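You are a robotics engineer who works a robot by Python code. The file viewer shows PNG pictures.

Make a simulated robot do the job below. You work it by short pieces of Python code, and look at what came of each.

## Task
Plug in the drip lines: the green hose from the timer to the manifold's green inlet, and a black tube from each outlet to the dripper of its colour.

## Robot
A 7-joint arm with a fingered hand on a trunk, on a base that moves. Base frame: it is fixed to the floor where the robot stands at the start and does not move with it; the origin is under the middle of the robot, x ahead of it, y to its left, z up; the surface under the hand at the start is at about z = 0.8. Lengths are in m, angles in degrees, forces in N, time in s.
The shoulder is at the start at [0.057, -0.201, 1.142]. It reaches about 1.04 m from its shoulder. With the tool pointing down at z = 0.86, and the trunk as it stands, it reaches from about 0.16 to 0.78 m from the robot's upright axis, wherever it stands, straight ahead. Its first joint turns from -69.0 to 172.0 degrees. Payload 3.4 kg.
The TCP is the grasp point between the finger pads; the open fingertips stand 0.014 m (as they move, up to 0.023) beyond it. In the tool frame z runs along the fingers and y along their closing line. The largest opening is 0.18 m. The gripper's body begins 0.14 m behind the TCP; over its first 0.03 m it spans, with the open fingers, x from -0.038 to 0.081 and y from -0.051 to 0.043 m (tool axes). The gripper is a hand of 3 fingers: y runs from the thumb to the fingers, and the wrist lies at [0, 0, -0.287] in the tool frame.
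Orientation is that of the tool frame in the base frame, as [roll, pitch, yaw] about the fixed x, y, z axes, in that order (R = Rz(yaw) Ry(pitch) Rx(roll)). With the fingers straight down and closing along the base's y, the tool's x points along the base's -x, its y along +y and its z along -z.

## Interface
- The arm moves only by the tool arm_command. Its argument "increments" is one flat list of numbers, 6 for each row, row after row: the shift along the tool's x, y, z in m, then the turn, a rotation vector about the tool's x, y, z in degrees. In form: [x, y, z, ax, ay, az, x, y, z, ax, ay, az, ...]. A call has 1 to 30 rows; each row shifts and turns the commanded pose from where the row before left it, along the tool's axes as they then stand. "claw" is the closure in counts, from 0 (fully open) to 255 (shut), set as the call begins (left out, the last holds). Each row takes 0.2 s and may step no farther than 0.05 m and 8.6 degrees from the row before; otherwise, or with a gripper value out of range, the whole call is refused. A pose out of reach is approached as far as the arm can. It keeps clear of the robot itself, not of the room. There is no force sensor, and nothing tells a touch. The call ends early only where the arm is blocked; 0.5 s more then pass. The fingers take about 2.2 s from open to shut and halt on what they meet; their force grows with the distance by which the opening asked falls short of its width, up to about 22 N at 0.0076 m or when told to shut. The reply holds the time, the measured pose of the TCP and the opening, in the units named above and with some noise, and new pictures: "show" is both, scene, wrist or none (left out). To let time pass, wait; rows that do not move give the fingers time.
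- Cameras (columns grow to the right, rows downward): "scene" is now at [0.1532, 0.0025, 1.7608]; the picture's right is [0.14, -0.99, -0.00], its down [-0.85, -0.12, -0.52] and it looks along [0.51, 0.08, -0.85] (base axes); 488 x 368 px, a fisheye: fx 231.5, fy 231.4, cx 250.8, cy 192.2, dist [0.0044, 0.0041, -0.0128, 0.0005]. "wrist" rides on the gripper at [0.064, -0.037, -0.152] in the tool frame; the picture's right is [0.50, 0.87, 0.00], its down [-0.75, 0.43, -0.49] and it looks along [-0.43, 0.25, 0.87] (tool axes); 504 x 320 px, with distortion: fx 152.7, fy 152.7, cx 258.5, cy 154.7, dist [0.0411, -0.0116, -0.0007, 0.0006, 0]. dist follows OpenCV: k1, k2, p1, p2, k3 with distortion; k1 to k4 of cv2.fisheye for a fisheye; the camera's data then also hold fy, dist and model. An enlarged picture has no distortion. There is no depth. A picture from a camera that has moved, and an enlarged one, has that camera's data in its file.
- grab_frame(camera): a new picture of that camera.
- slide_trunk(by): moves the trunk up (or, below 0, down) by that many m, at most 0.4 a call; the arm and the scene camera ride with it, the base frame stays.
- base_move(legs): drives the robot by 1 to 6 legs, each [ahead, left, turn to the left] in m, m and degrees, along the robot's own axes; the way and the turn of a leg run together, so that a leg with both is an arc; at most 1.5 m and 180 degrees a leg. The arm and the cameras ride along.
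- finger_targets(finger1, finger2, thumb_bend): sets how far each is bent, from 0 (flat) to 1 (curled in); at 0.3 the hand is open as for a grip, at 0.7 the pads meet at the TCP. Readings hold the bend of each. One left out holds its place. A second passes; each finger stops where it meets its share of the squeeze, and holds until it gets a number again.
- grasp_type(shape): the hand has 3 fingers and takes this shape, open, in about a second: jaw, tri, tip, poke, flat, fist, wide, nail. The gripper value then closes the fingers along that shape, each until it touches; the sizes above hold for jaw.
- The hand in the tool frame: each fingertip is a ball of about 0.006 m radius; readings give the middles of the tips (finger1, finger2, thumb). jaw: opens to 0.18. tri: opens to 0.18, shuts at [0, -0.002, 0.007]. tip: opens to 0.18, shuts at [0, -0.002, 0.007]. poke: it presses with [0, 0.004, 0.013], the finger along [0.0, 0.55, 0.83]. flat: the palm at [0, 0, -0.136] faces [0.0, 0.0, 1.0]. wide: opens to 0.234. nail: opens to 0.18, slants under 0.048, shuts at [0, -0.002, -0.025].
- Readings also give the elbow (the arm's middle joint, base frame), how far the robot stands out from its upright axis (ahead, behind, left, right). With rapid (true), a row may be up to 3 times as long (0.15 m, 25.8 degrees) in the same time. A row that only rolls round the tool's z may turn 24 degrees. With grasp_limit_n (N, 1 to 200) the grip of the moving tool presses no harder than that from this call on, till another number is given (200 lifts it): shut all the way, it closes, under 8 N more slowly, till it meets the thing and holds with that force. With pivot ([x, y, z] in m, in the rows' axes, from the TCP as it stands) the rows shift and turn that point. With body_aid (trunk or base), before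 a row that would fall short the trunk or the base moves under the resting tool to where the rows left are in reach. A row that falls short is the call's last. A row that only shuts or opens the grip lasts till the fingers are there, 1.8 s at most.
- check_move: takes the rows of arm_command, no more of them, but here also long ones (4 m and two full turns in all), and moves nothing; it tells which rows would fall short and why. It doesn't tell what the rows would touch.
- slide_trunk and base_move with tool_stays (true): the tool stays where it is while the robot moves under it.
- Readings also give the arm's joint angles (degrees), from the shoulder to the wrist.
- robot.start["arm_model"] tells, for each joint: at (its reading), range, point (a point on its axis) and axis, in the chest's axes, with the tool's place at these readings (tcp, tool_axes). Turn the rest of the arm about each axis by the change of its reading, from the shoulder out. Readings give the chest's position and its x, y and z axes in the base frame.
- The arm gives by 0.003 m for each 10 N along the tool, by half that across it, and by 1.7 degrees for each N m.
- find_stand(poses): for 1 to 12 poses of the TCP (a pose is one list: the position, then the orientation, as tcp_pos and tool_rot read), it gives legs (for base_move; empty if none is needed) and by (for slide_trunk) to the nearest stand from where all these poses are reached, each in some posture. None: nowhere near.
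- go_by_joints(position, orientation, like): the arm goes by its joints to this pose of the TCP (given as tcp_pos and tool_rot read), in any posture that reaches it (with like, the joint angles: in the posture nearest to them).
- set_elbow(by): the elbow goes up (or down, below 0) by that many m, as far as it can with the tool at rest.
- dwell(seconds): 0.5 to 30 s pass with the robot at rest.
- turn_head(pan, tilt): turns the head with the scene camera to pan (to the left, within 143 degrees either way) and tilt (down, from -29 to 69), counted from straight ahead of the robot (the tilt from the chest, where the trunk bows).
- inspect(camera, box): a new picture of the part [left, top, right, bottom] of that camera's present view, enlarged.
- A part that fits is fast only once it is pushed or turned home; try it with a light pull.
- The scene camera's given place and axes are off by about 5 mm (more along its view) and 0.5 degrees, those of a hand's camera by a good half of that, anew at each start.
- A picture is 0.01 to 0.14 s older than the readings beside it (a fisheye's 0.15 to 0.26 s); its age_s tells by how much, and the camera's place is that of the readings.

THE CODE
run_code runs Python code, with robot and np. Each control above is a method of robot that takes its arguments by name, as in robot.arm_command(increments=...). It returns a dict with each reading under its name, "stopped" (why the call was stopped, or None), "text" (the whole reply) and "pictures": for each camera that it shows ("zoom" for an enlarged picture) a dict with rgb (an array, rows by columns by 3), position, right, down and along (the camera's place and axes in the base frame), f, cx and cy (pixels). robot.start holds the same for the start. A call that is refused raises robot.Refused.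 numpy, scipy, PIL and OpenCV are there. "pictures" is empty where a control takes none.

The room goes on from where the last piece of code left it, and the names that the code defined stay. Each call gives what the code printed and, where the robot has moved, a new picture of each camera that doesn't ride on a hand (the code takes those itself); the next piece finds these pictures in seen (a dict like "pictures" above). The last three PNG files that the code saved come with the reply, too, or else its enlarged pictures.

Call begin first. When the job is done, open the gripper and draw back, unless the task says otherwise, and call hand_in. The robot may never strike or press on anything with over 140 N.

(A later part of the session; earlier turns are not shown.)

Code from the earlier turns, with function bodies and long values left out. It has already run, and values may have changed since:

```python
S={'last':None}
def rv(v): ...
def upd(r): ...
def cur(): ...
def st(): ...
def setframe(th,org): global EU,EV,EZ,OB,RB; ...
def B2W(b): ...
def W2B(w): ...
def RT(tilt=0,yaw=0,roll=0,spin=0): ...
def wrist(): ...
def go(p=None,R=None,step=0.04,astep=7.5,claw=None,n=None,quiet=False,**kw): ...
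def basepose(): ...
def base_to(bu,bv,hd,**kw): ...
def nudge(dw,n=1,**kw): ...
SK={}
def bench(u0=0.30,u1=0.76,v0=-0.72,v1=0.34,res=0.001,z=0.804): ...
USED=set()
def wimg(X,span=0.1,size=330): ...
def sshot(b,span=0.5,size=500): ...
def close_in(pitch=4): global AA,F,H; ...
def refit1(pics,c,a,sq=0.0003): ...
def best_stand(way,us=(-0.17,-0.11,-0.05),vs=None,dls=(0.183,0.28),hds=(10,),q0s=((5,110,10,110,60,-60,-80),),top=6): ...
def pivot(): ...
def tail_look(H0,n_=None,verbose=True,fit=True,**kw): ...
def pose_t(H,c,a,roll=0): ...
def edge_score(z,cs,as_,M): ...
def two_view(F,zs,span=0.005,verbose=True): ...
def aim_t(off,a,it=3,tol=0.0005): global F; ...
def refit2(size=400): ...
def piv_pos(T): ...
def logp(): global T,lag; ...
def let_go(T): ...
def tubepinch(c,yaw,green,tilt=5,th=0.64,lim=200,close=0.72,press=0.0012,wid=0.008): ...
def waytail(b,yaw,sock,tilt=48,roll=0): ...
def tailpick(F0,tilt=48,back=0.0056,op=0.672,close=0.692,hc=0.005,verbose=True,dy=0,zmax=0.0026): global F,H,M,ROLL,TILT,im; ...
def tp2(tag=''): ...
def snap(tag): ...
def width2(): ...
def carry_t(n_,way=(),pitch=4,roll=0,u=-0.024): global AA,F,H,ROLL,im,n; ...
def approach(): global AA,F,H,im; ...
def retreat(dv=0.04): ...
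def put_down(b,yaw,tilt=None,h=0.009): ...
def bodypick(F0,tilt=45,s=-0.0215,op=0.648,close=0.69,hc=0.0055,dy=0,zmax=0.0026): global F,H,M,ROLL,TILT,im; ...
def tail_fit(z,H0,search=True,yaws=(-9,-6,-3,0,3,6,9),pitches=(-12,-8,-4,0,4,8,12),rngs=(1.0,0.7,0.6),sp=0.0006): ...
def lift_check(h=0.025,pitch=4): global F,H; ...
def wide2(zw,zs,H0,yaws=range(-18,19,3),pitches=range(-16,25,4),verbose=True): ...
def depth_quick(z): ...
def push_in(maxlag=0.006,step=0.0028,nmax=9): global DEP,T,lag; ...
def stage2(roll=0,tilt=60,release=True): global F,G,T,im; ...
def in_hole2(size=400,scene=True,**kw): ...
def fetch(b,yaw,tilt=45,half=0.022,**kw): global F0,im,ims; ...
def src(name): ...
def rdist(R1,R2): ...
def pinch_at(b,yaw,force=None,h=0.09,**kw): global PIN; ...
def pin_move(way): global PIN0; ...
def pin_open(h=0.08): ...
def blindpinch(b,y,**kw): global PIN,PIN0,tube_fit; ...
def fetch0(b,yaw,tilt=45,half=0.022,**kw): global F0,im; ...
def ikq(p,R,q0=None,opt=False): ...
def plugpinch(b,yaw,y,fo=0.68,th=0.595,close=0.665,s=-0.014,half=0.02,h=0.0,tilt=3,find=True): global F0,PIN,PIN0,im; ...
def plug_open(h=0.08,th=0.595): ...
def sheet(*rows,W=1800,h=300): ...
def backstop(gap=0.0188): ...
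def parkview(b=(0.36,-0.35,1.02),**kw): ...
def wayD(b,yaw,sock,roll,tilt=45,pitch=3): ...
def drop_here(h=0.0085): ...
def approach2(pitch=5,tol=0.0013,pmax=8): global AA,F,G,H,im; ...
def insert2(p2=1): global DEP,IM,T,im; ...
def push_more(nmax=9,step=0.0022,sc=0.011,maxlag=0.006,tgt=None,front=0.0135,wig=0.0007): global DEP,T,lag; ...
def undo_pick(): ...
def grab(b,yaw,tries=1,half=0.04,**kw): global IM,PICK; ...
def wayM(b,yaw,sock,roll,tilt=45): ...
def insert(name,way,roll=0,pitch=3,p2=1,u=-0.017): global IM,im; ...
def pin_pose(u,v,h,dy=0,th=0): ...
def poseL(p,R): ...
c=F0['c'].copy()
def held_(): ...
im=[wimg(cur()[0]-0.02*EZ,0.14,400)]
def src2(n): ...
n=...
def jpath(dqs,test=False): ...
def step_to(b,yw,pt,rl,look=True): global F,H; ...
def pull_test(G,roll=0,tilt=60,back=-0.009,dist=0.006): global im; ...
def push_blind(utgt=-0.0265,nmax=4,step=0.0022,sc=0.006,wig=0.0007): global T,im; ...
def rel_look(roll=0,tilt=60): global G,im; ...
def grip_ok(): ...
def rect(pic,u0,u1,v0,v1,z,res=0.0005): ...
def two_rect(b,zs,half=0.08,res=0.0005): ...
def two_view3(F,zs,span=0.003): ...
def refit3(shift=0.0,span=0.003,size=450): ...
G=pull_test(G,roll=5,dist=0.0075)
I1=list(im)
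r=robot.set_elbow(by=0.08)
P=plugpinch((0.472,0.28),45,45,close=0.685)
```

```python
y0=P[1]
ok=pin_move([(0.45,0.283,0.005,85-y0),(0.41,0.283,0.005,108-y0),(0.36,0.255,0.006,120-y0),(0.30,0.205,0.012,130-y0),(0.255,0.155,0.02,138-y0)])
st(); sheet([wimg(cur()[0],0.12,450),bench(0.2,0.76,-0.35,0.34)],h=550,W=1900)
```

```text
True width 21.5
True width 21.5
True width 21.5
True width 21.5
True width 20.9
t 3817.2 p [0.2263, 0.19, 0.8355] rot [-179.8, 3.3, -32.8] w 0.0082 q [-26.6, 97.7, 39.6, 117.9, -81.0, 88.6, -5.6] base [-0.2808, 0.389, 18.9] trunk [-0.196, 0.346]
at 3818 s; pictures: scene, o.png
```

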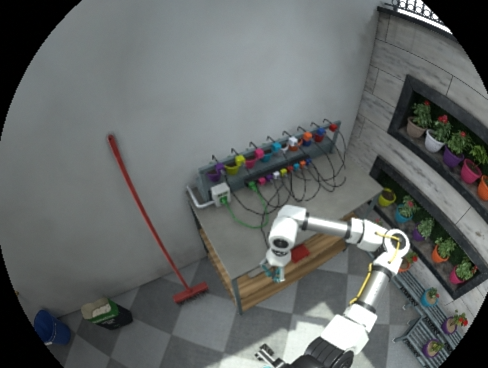

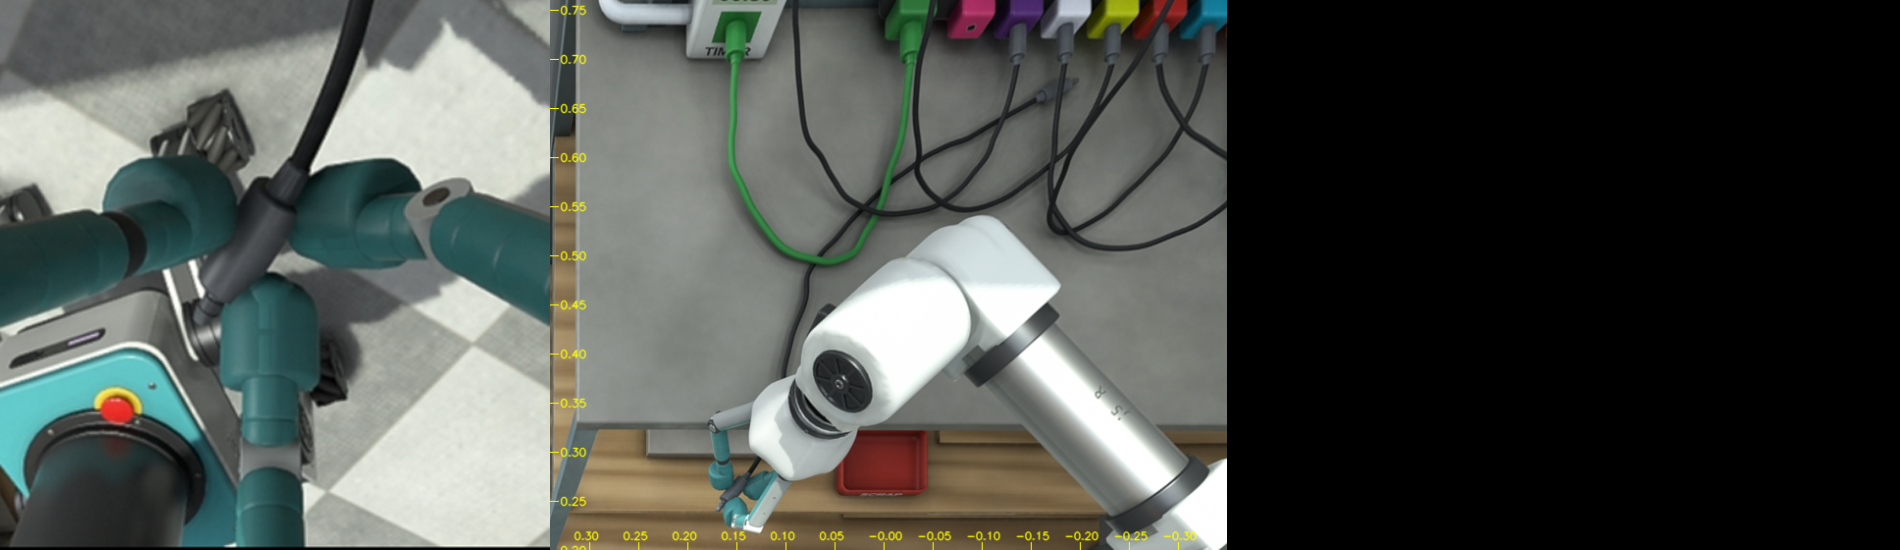

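```python
ok=pin_move([(0.27,0.08,0.08,145-y0),(0.26,-0.02,0.14,160-y0),(0.23,-0.08,0.17,165-y0)])
st(); sheet([wrist()['rgb'],bench(0.2,0.76,-0.35,0.34)],h=550,W=1900)
```

```text
True width 21.1
True width 19.8
OFF by 0.0524 m 3.8 deg time: 3828.1 | tcp_pos: [0.2544, -0.0019, 0.9621] | tool_rot: [-179.9, 3.1, -9.7] | width: 0.0077 | shape: fingers | bend: [0.67, 0.68, 0.68] | fingertips: [[0.0106, 0.0073, 0.0078], [-0.0101, 0.0066, 0.006], [-0
False width 19.8
t 3828.1 p [0.2544, -0.0019, 0.9621] rot [-179.9, 3.1, -9.7] w 0.0077 q [-55.7, 84.9, 89.5, 96.7, -87.9, 116.7, -59.1] base [-0.2808, 0.389, 18.9] trunk [-0.216, 0.326]
at 3828 s; pictures: scene, o.png
```

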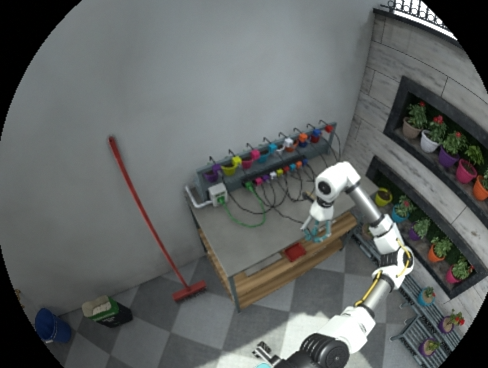

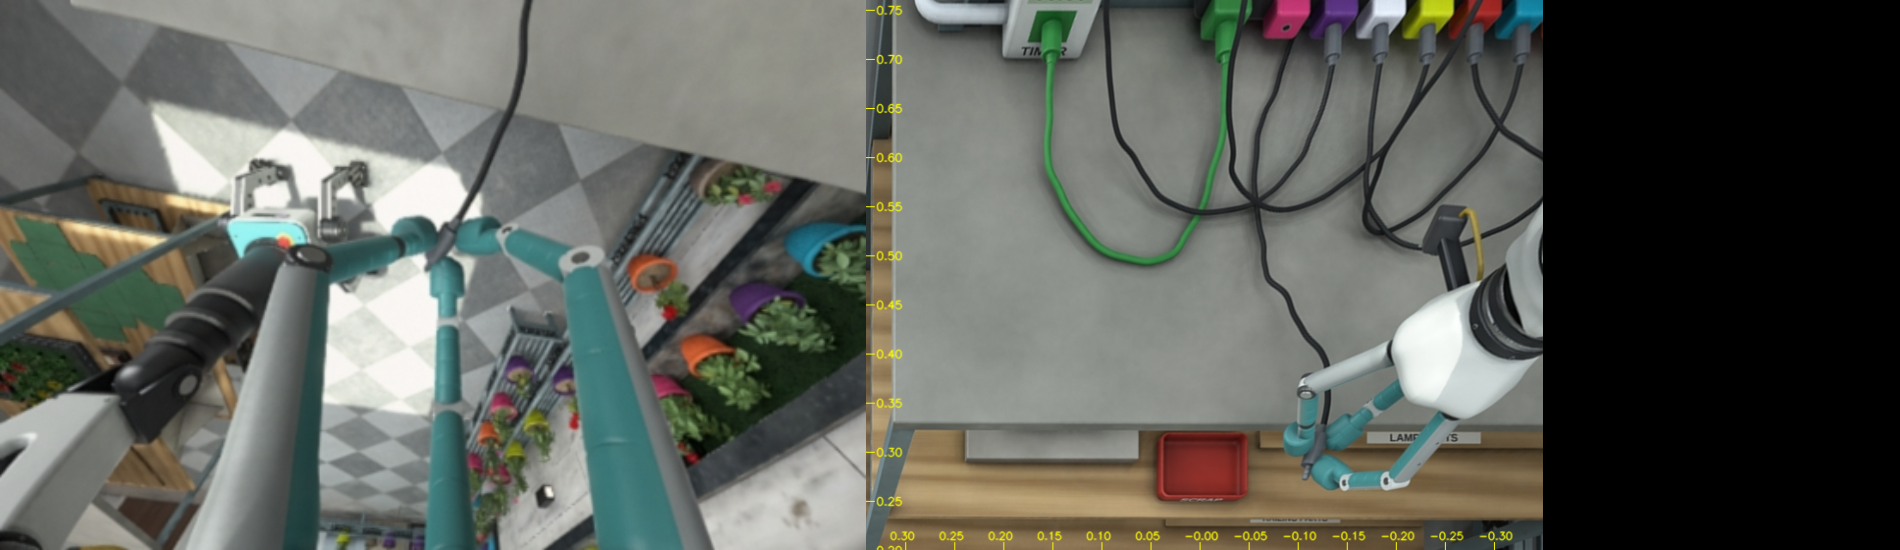

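```python
r=robot.slide_trunk(by=0.15,tool_stays=True); upd(r); print(r['stopped']); st(); tp2()
r=robot.set_elbow(by=0.08); upd(r); st(); tp2(); print(W2B(cur()[0]))
sheet([sshot((0.66,-0.08,0.82),0.25,550),bench(0.2,0.76,-0.35,0.34)],h=550,W=1900)
```

```text
None
t 3830.9 p [0.2547, -0.0019, 0.9601] rot [179.9, 3.3, -9.7] w 0.0076 q [-67.4, 86.3, 69.5, 95.0, -90.0, 93.2, -59.9] base [-0.2808, 0.389, 18.9] trunk [-0.366, 0.176]
 [ 10.6   7.3   7.8 -10.1   6.6   6.   -0.4 -12.8   8.5] [0.67, 0.68, 0.68]
t 3831.3 p [0.2538, -0.0018, 0.9631] rot [-179.8, 3.2, -9.7] w 0.0076 q [-67.3, 86.3, 69.6, 95.1, -90.0, 93.3, -59.8] base [-0.2808, 0.389, 18.9] trunk [-0.366, 0.176]
 [ 10.6   7.3   7.8 -10.1   6.6   6.   -0.4 -12.8   8.5] [0.67, 0.68, 0.68]
[ 0.2505 -0.0409  0.9631]
at 3831 s; pictures: scene, o.png
```

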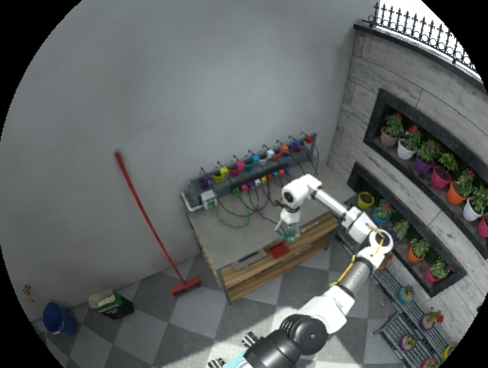

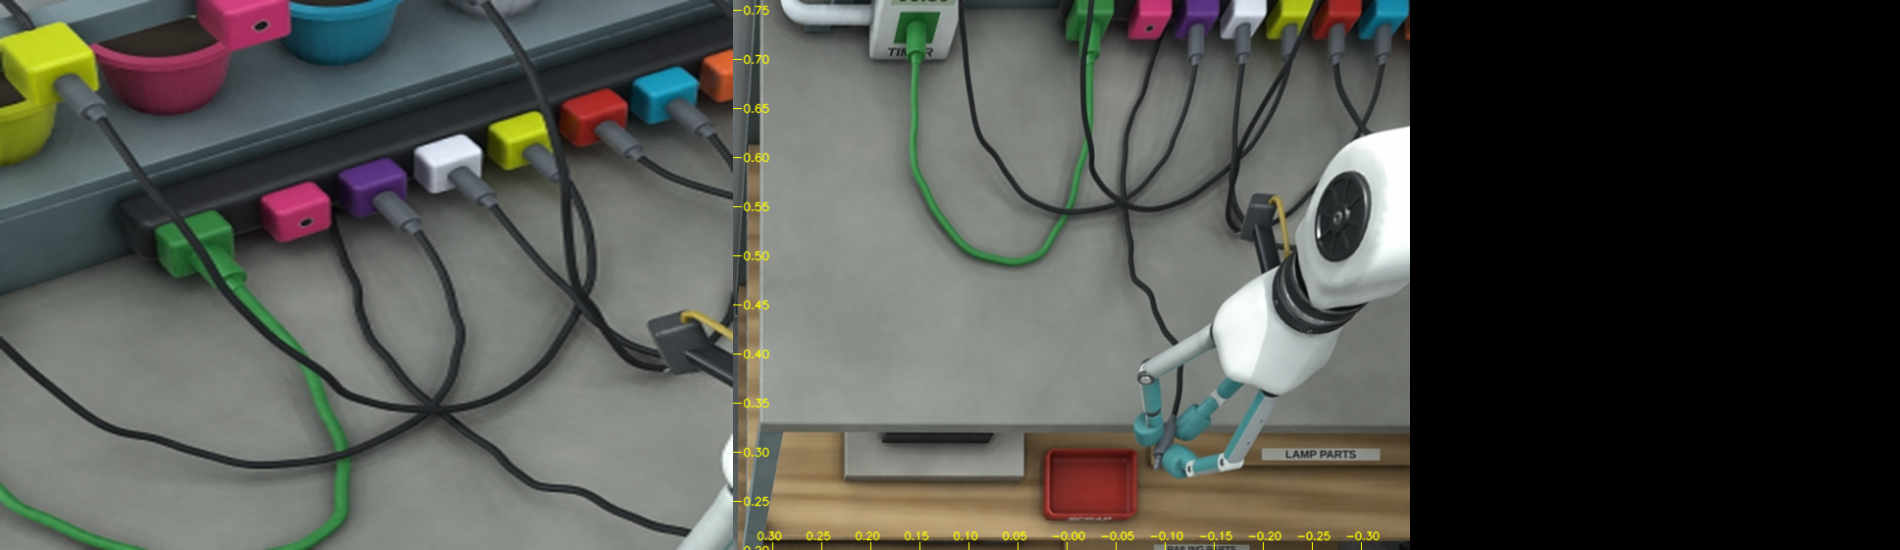

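```python
base_to(-0.27,0.22,10,tool_stays=True); st(); tp2()
r=robot.set_elbow(by=0.08); upd(r); upd(robot.dwell(seconds=3)); st(); tp2(); print(W2B(cur()[0]))
sheet([wimg(cur()[0],0.12,450),bench(0.2,0.76,-0.35,0.34)],h=550,W=1900)
```

```text
base [-0.2683  0.2176 10.13  ]
t 3837.8 p [0.2558, -0.0031, 0.9608] rot [-179.6, 3.3, -9.5] w 0.0076 q [-66.3, 111.0, 60.6, 100.4, -81.3, 81.6, -33.0] base [-0.2985, 0.1735, 19.0] trunk [-0.366, 0.177]
 [ 10.6   7.3   7.8 -10.1   6.6   6.   -0.4 -12.8   8.5] [0.67, 0.68, 0.68]
t 3842.3 p [0.2556, -0.003, 0.9608] rot [-179.6, 3.2, -9.6] w 0.0078 q [-43.3, 120.4, 27.3, 101.1, -69.2, 67.4, -36.9] base [-0.2985, 0.1735, 19.0] trunk [-0.366, 0.177]
 [ 10.6   7.3   7.8 -10.1   6.6   6.   -0.4 -12.8   8.5] [0.67, 0.68, 0.68]
[ 0.2521 -0.0424  0.9608]
at 3842 s; pictures: scene, o.png
```

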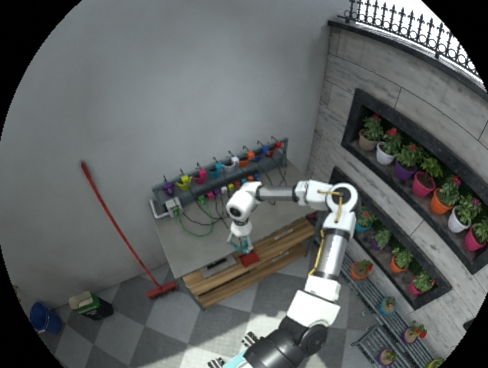

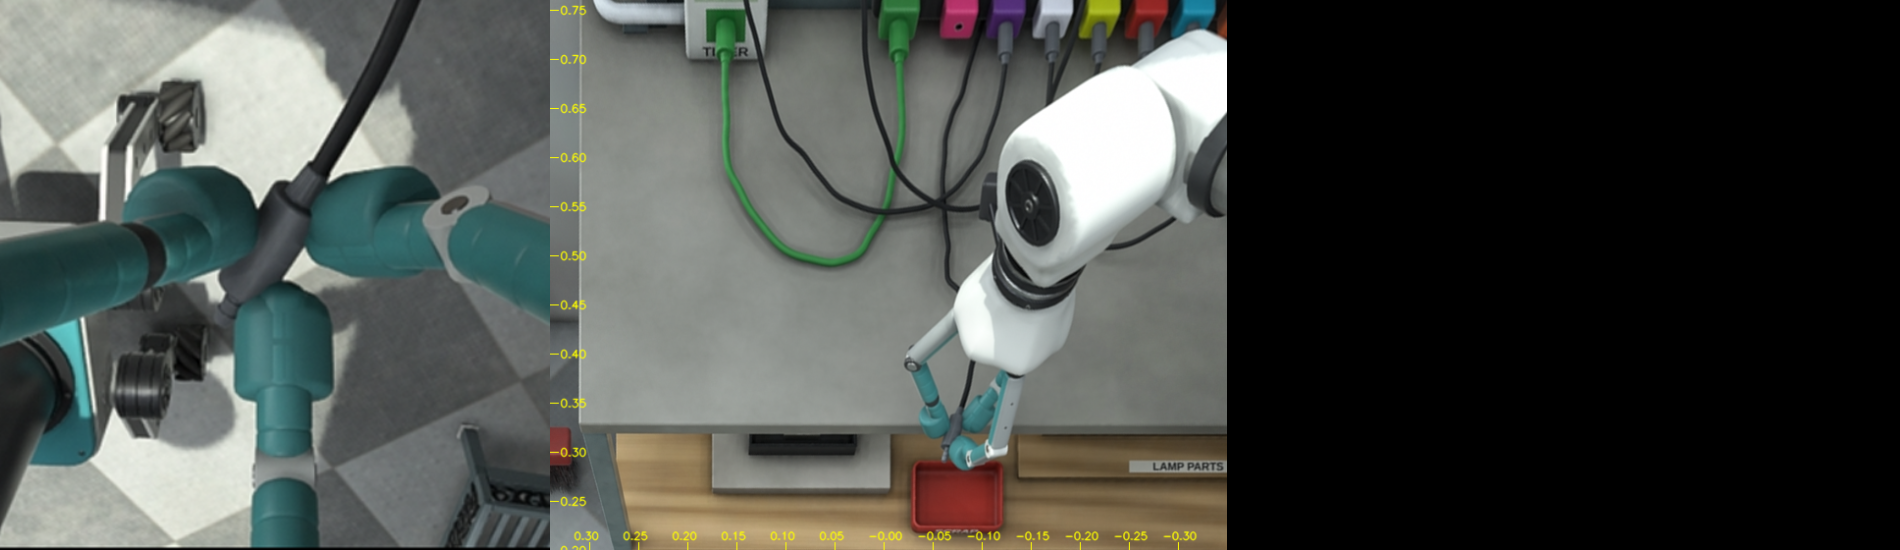

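```python
R=cur()[1]
r=go(B2W([0.18,-0.06,0.95]),R,step=0.012); tp2(); a=sshot((0.64,-0.08,0.82),0.25,500); st()
sheet([a,wimg(cur()[0],0.12,500)],h=500,W=1900)
```

```text
[ 10.6   7.3   7.8 -10.1   6.6   6.   -0.4 -12.8   8.5] [0.67, 0.68, 0.68]
t 3844.1 p [0.1857, -0.033, 0.9505] rot [-179.6, 3.1, -9.5] w 0.0078 q [-32.8, 109.9, 20.3, 113.5, -77.9, 70.7, -31.3] base [-0.2985, 0.1735, 19.0] trunk [-0.366, 0.177]
at 3844 s; pictures: scene, o.png
```

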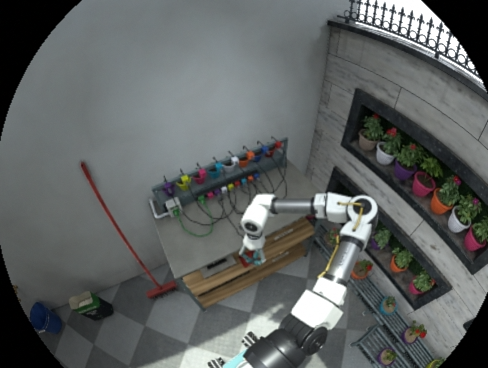

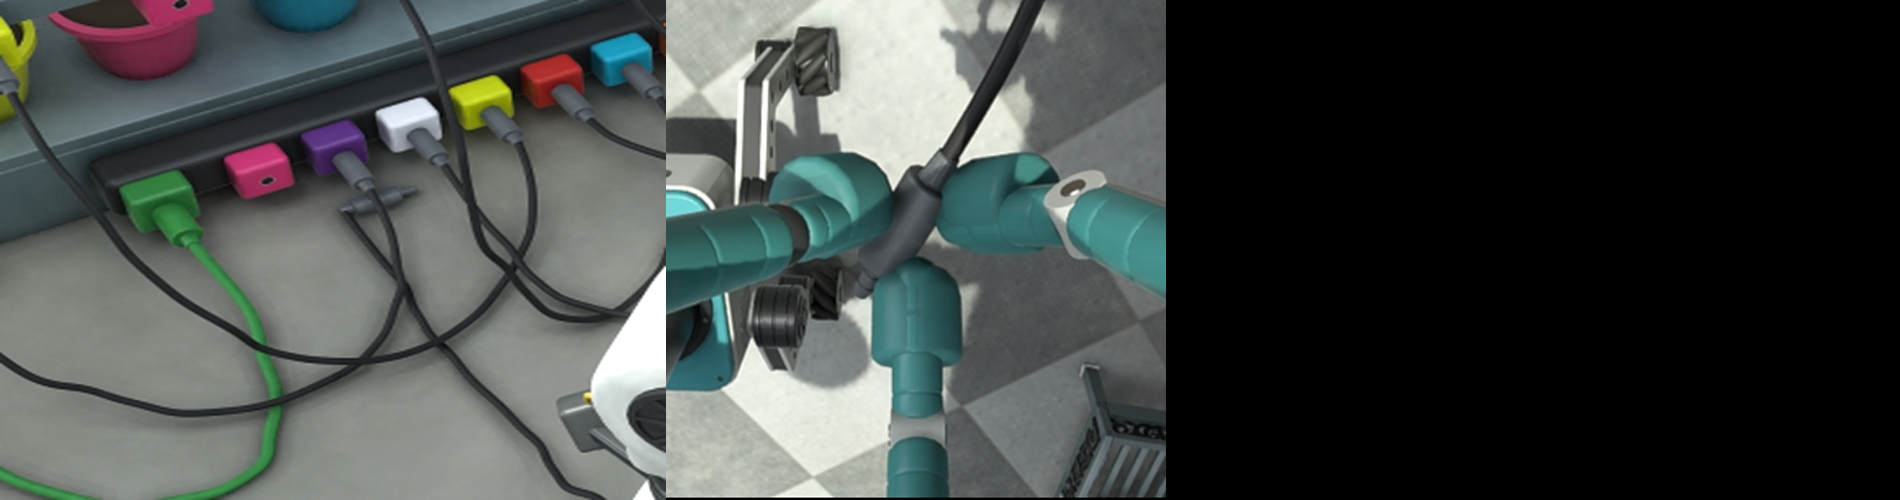

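```python
base_to(-0.36,0.21,10); upd(robot.dwell(seconds=1)); tp2(); print(W2B(cur()[0])); a=sshot((0.58,-0.08,0.82),0.3,500); st()
sheet([a,wimg(cur()[0],0.12,500)],h=500,W=1900)
```

```text
base [-0.3611  0.2103  9.83  ]
 [ 10.6   7.3   7.8 -10.1   6.6   6.   -0.4 -12.8   8.5] [0.67, 0.68, 0.68]
[ 0.0855 -0.0702  0.9506]
t 3848.6 p [0.0953, -0.0562, 0.9506] rot [-179.6, 3.1, -9.7] w 0.0078 q [-32.9, 110.0, 20.3, 113.5, -77.8, 70.6, -31.2] base [-0.3892, 0.1518, 18.7] trunk [-0.365, 0.177]
at 3849 s; pictures: scene, o.png
```

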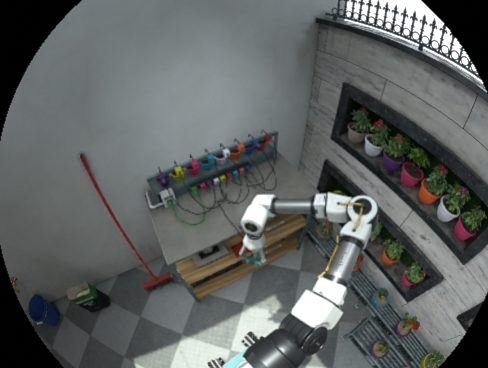

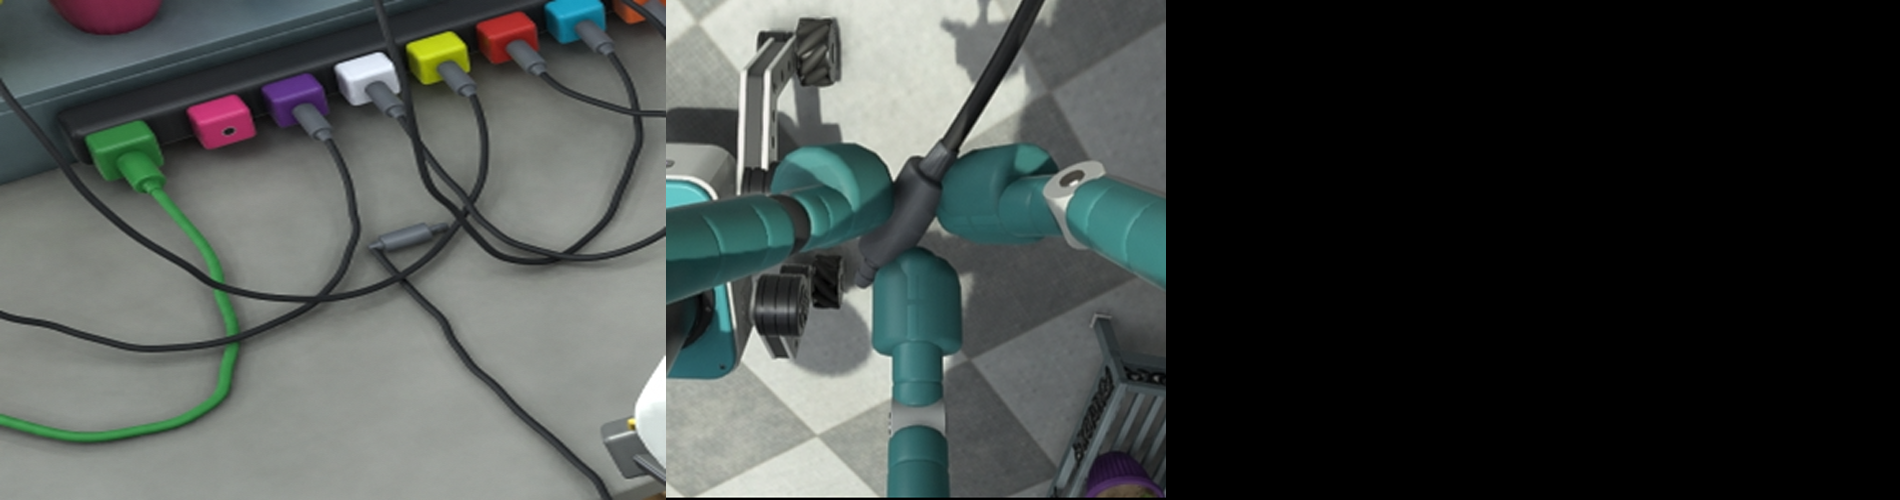

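```python
R=cur()[1]
r=go(B2W([0.045,-0.07,1.0]),R,step=0.012); tp2(); a=sshot((0.55,-0.08,0.82),0.3,500); st()
r=go(B2W([0.03,-0.07,1.05]),R,step=0.012); tp2(); b=sshot((0.52,-0.08,0.82),0.3,500); st()
sheet([a,b,wimg(cur()[0],0.12,500)],h=450,W=1900)
```

```text
[ 10.6   7.3   7.8 -10.1   6.6   6.   -0.4 -12.8   8.5] [0.67, 0.68, 0.68]
t 3850.3 p [0.0543, -0.0633, 1.0008] rot [-179.5, 3.1, -9.8] w 0.0077 q [-18.8, 102.2, 17.9, 120.6, -78.9, 82.8, -27.8] base [-0.3891, 0.1518, 18.7] trunk [-0.365, 0.177]
 [ 10.6   7.3   7.8 -10.1   6.6   6.   -0.4 -12.8   8.5] [0.67, 0.68, 0.68]
t 3851.9 p [0.0414, -0.0636, 1.0509] rot [-179.7, 3.2, -9.7] w 0.0077 q [-11.7, 101.3, 19.4, 121.6, -75.0, 90.3, -26.7] base [-0.3892, 0.1518, 18.7] trunk [-0.365, 0.177]
at 3852 s; pictures: scene, o.png
```

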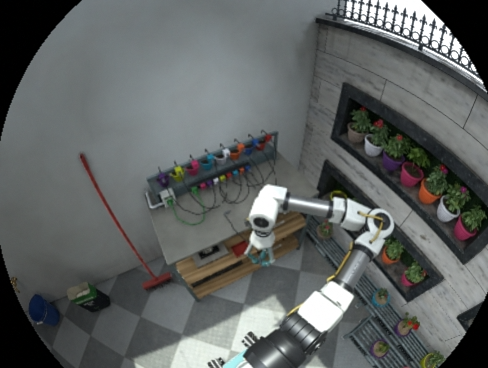

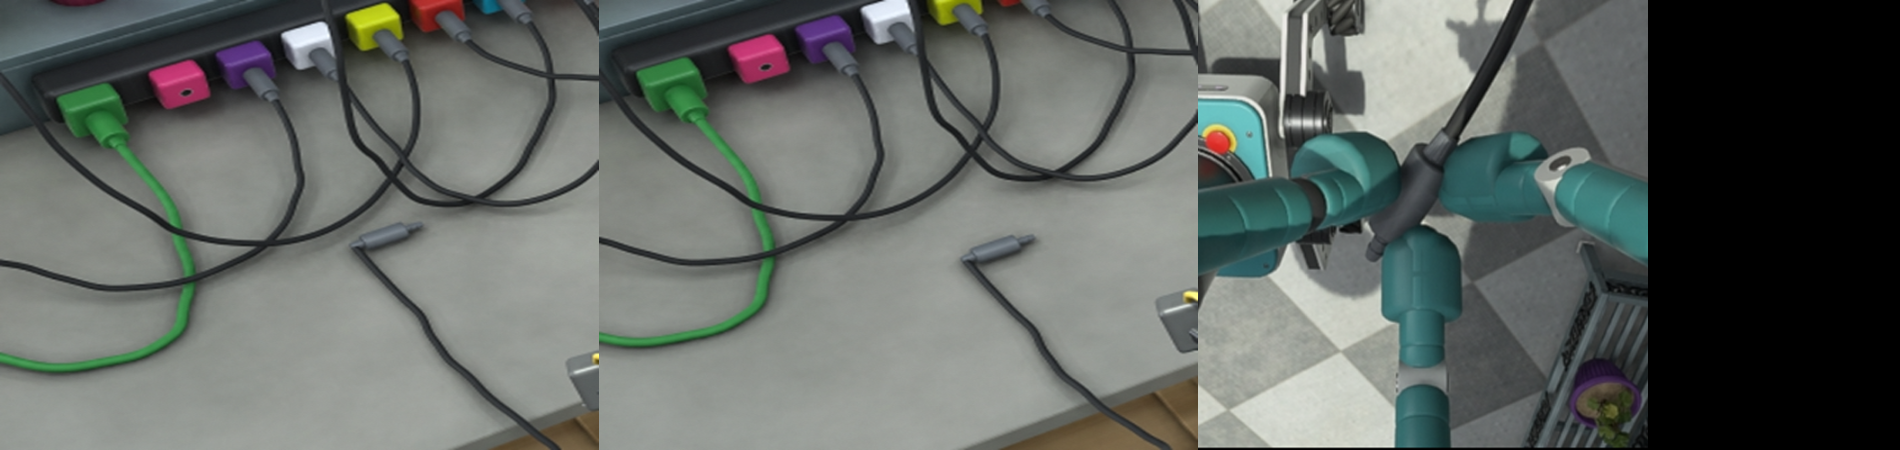

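```python
st(); print(basepose()); print(W2B(cur()[0]))
r=robot.grab_frame(camera='scene'); 
from PIL import Image
a=r['pictures']['scene']['rgb']; 
r2=robot.grab_frame(camera='wrist'); b=r2['pictures']['wrist']['rgb']
Image.fromarray(a).resize((976,736),Image.LANCZOS).save('s.png'); Image.fromarray(b).resize((1008,640),Image.LANCZOS).save('w.png')
print(S['last'].keys())
import inspect as ins
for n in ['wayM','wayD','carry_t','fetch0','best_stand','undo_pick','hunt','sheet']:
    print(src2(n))
```

```text
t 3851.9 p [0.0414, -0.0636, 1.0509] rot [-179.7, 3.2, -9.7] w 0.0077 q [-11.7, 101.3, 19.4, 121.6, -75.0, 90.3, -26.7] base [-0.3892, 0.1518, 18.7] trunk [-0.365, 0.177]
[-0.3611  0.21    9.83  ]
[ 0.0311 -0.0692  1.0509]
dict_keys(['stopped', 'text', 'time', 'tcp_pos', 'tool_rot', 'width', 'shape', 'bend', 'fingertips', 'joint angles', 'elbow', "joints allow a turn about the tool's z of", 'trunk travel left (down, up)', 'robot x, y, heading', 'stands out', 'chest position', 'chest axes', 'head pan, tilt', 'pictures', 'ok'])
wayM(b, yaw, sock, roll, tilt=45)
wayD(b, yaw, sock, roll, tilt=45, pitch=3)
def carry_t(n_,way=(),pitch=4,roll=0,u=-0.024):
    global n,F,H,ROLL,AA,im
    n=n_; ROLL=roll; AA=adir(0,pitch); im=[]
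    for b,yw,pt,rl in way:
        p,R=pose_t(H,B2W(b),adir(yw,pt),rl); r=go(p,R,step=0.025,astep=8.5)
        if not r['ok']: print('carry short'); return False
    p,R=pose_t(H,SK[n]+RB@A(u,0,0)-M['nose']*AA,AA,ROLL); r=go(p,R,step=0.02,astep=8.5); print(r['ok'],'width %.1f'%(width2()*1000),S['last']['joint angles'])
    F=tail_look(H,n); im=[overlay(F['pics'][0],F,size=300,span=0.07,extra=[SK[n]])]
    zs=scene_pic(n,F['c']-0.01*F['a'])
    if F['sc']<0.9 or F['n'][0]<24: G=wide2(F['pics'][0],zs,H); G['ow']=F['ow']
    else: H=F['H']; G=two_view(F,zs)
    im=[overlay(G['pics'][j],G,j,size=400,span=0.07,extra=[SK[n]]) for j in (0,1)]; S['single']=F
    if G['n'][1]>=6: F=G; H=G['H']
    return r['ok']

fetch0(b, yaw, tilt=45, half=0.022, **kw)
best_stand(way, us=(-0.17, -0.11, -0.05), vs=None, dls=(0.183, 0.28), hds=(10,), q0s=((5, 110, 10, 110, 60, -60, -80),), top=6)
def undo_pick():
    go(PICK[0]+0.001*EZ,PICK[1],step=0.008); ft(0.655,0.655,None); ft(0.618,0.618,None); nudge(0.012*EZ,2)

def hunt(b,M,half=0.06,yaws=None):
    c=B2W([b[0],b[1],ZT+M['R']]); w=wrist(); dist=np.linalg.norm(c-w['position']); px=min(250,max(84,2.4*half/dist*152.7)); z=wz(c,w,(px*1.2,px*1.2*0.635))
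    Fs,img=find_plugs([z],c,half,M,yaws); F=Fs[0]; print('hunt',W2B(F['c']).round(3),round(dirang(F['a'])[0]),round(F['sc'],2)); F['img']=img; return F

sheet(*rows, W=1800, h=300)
at 3852 s; pictures: s.png, w.png
```

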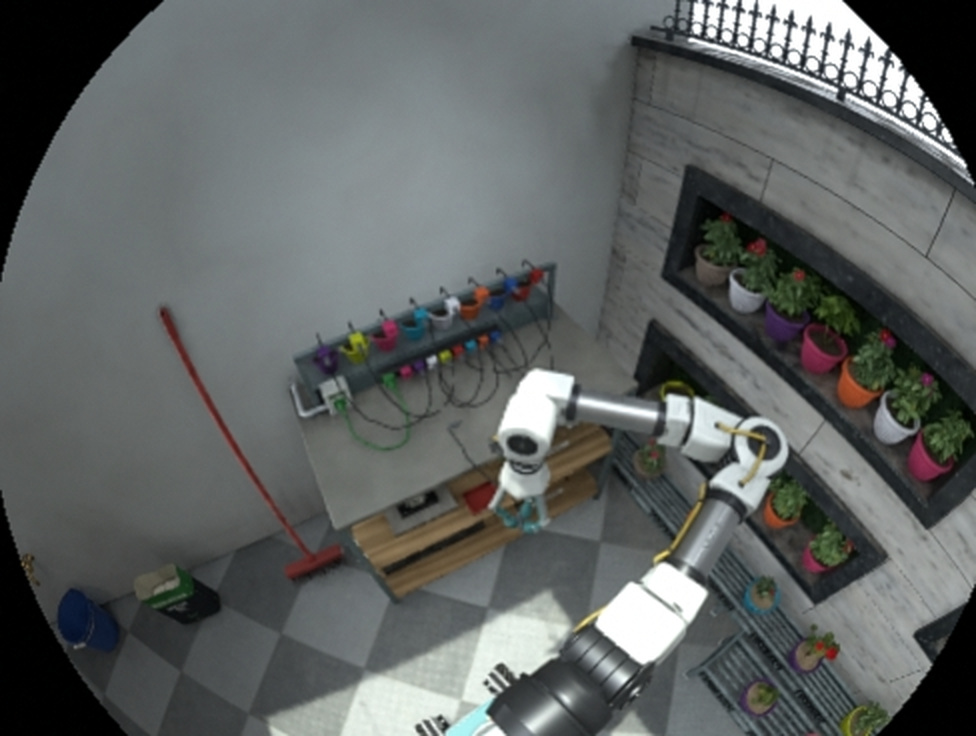

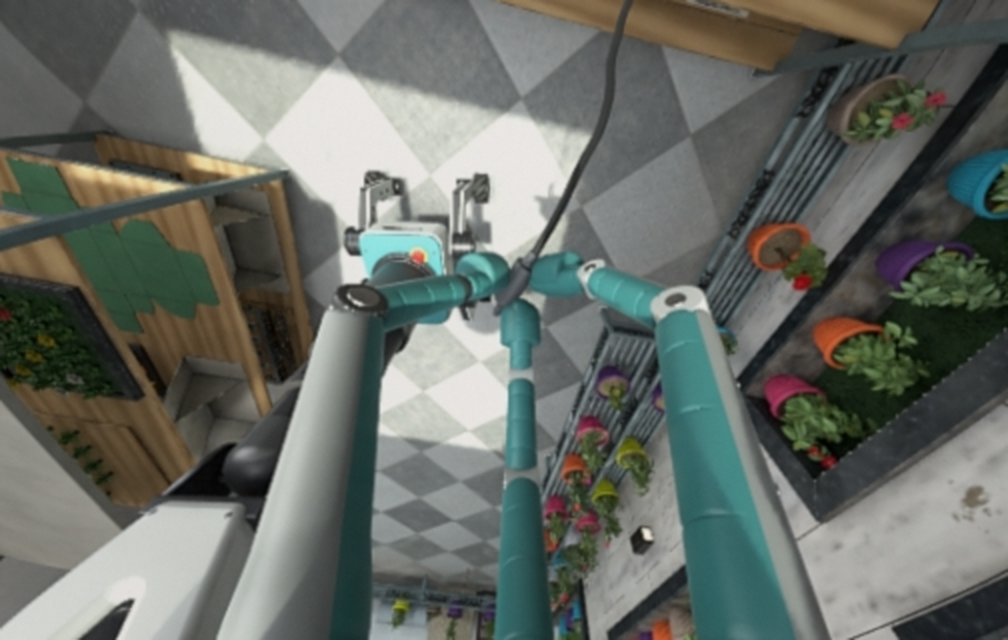

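```python
R=cur()[1]
r=go(B2W([0.055,-0.07,1.06]),R,step=0.015); print(r['ok'])
upd(robot.slide_trunk(by=0.09)); st(); print(W2B(cur()[0])); tp2()
a=sshot([0.45,-0.12,0.82],0.5,500)
b=wimg(cur()[0],0.1,330)
sheet([a,b],h=500,W=1200)
```

```text
True
t 3854.4 p [0.0662, -0.0603, 1.1471] rot [-179.6, 3.2, -9.8] w 0.0077 q [-11.3, 114.1, 9.7, 116.5, -67.2, 78.7, -33.2] base [-0.3892, 0.1517, 18.7] trunk [-0.455, 0.087]
[ 0.0561 -0.0698  1.1471]
 [ 10.6   7.3   7.8 -10.1   6.6   6.   -0.4 -12.8   8.5] [0.67, 0.68, 0.69]
at 3855 s; pictures: scene, o.png
```

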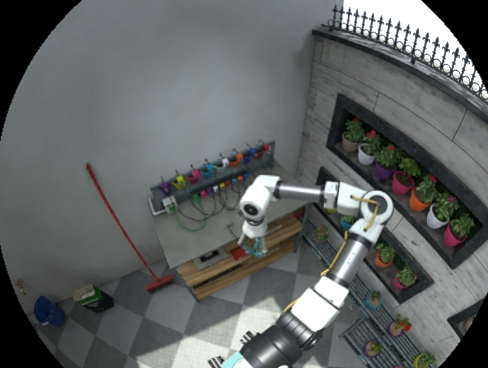

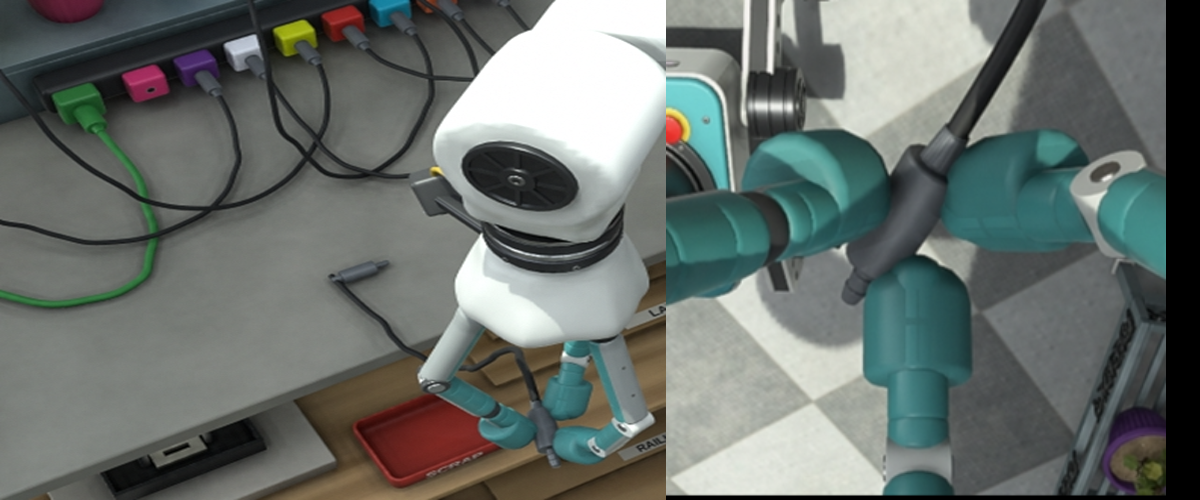

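```python
R=cur()[1]
r=go(B2W([0.115,-0.08,1.165]),R,step=0.015); print(r['ok'])
upd(robot.slide_trunk(by=0.08)); st(); print(W2B(cur()[0])); tp2()
a=sshot([0.42,-0.12,0.82],0.5,500)
r=go(B2W([0.20,-0.10,1.285]),R,step=0.015); print(r['ok']); st()
b=sshot([0.42,-0.12,0.82],0.5,500)
c=wimg(B2W([0.42,-0.12,0.82]),0.6,500)
sheet([a,b,c],h=500,W=1500)
```

```text
True
t 3858.5 p [0.1262, -0.0625, 1.2455] rot [-179.6, 3.2, -9.7] w 0.0077 q [-18.2, 123.0, 10.7, 105.4, -59.1, 74.9, -42.5] base [-0.3892, 0.1518, 18.7] trunk [-0.535, 0.007]
[ 0.1151 -0.0812  1.2455]
 [ 10.6   7.3   7.8 -10.1   6.6   6.   -0.4 -12.8   8.5] [0.67, 0.68, 0.69]
True
t 3860.6 p [0.2123, -0.0645, 1.2861] rot [-179.6, 3.2, -9.7] w 0.0077 q [-28.5, 130.0, 16.7, 86.4, -51.5, 79.2, -53.7] base [-0.3891, 0.1518, 18.7] trunk [-0.535, 0.007]
Traceback (most recent call last):
  File "code508", line 7, in <module>
    c=wimg(B2W([0.42,-0.12,0.82]),0.6,500)
  File "code131", line 31, in wimg
    u0=proj(z,X); sc=z['f']/((X-z['position'])@z['along']); k=size/(span*sc)
TypeError: 'NoneType' object is not subscriptable
at 3861 s; pictures: scene, 10610_zoom.png, 10613_zoom.png
```

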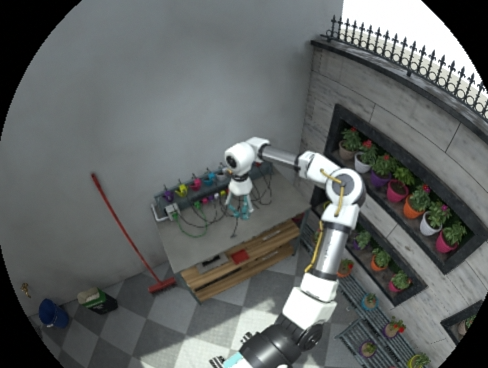

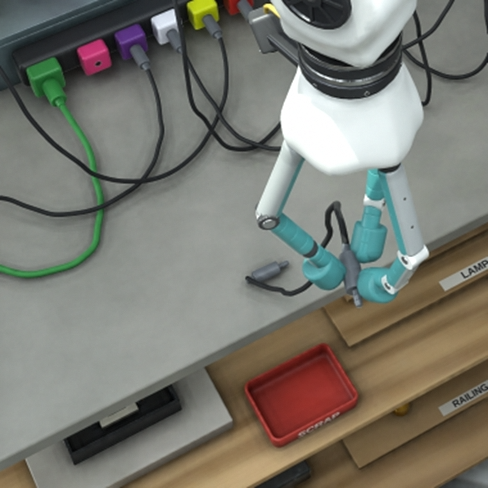

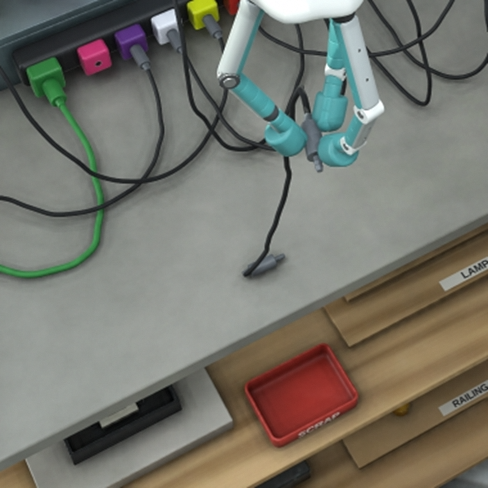

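```python
R=cur()[1]
r=go(B2W([0.29,-0.11,1.335]),R,step=0.012); print(r['ok']); st()
a=sshot([0.40,-0.12,0.84],0.4,500)
r=go(B2W([0.37,-0.115,1.385]),R,step=0.012); print(r['ok']); st()
b=sshot([0.40,-0.12,0.84],0.4,500); tp2()
sheet([a,b],h=500,W=1500)
```

```text
True
t 3863.1 p [0.3035, -0.0636, 1.3344] rot [-179.6, 3.2, -9.7] w 0.0037 q [-40.7, 139.2, 21.1, 60.7, -43.1, 87.2, -66.2] base [-0.3891, 0.1518, 18.7] trunk [-0.535, 0.007]
OFF by 0.0097 m 0.3 deg time: 3865.4 | tcp_pos: [0.3757, -0.059, 1.3795] | tool_rot: [-179.5, 3.1, -10.0] | width: 0.0037 | shape: fingers | bend: [0.68, 0.68, 0.68] | fingertips: [[0.0093, 0.0045, 0.007], [-0.0088, 0.0046, 0.007], [0.0
False
t 3865.4 p [0.3757, -0.059, 1.3795] rot [-179.5, 3.1, -10.0] w 0.0037 q [-64.3, 146.1, 65.3, 20.7, -72.5, 109.0, -76.4] base [-0.3892, 0.1518, 18.7] trunk [-0.535, 0.007]
 [  9.3   4.5   7.   -8.8   4.6   7.    1.3 -11.5   6.3] [0.68, 0.68, 0.68]
at 3865 s; pictures: scene, o.png
```

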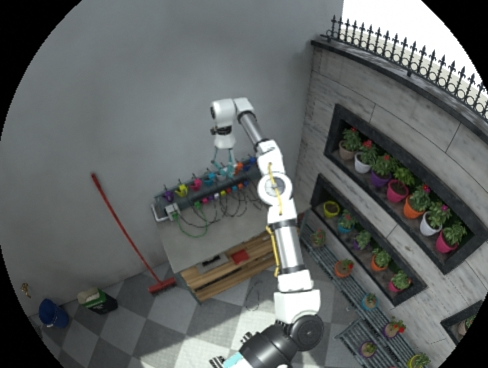

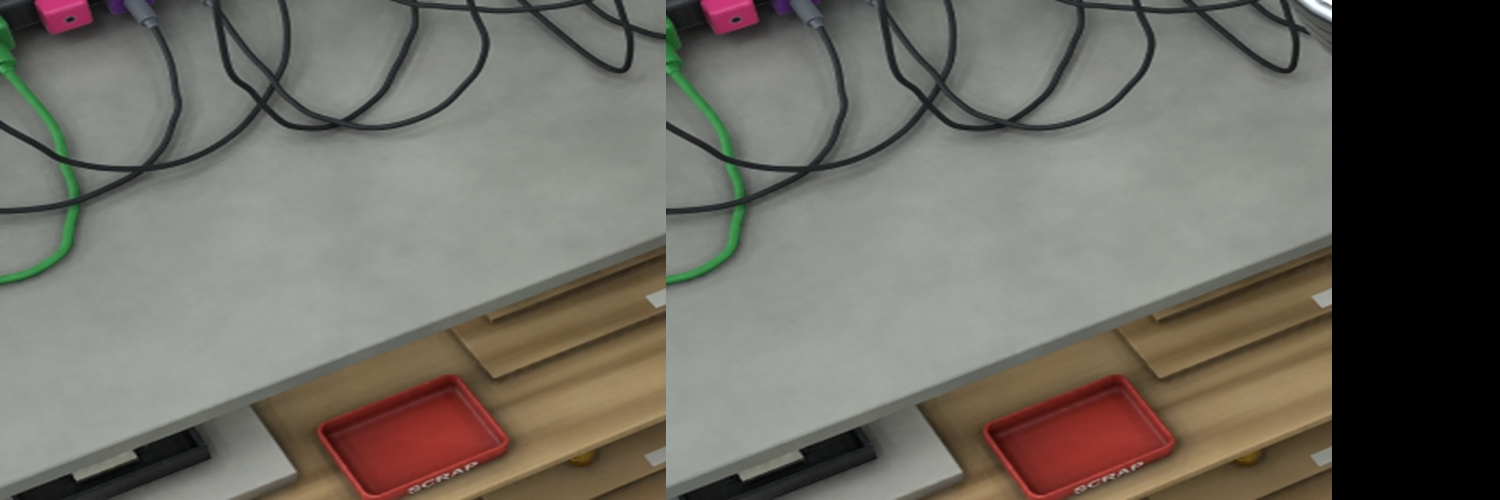

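```python
R=cur()[1]
r=go(B2W([0.2,-0.10,1.285]),R,step=0.03); print(r['ok']); st()
a=sshot([0.15,-0.12,0.0],1.2,700)
r=robot.grab_frame(camera='wrist'); b=r['pictures']['wrist']['rgb']
sheet([a,b],h=700,W=1900)
```

```text
True
t 3868.0 p [0.2108, -0.0682, 1.2858] rot [-179.6, 3.0, -9.9] w 0.0037 q [-41.7, 118.5, 43.4, 85.4, -67.1, 91.7, -46.4] base [-0.3892, 0.1518, 18.7] trunk [-0.535, 0.007]
at 3868 s; pictures: scene, o.png
```

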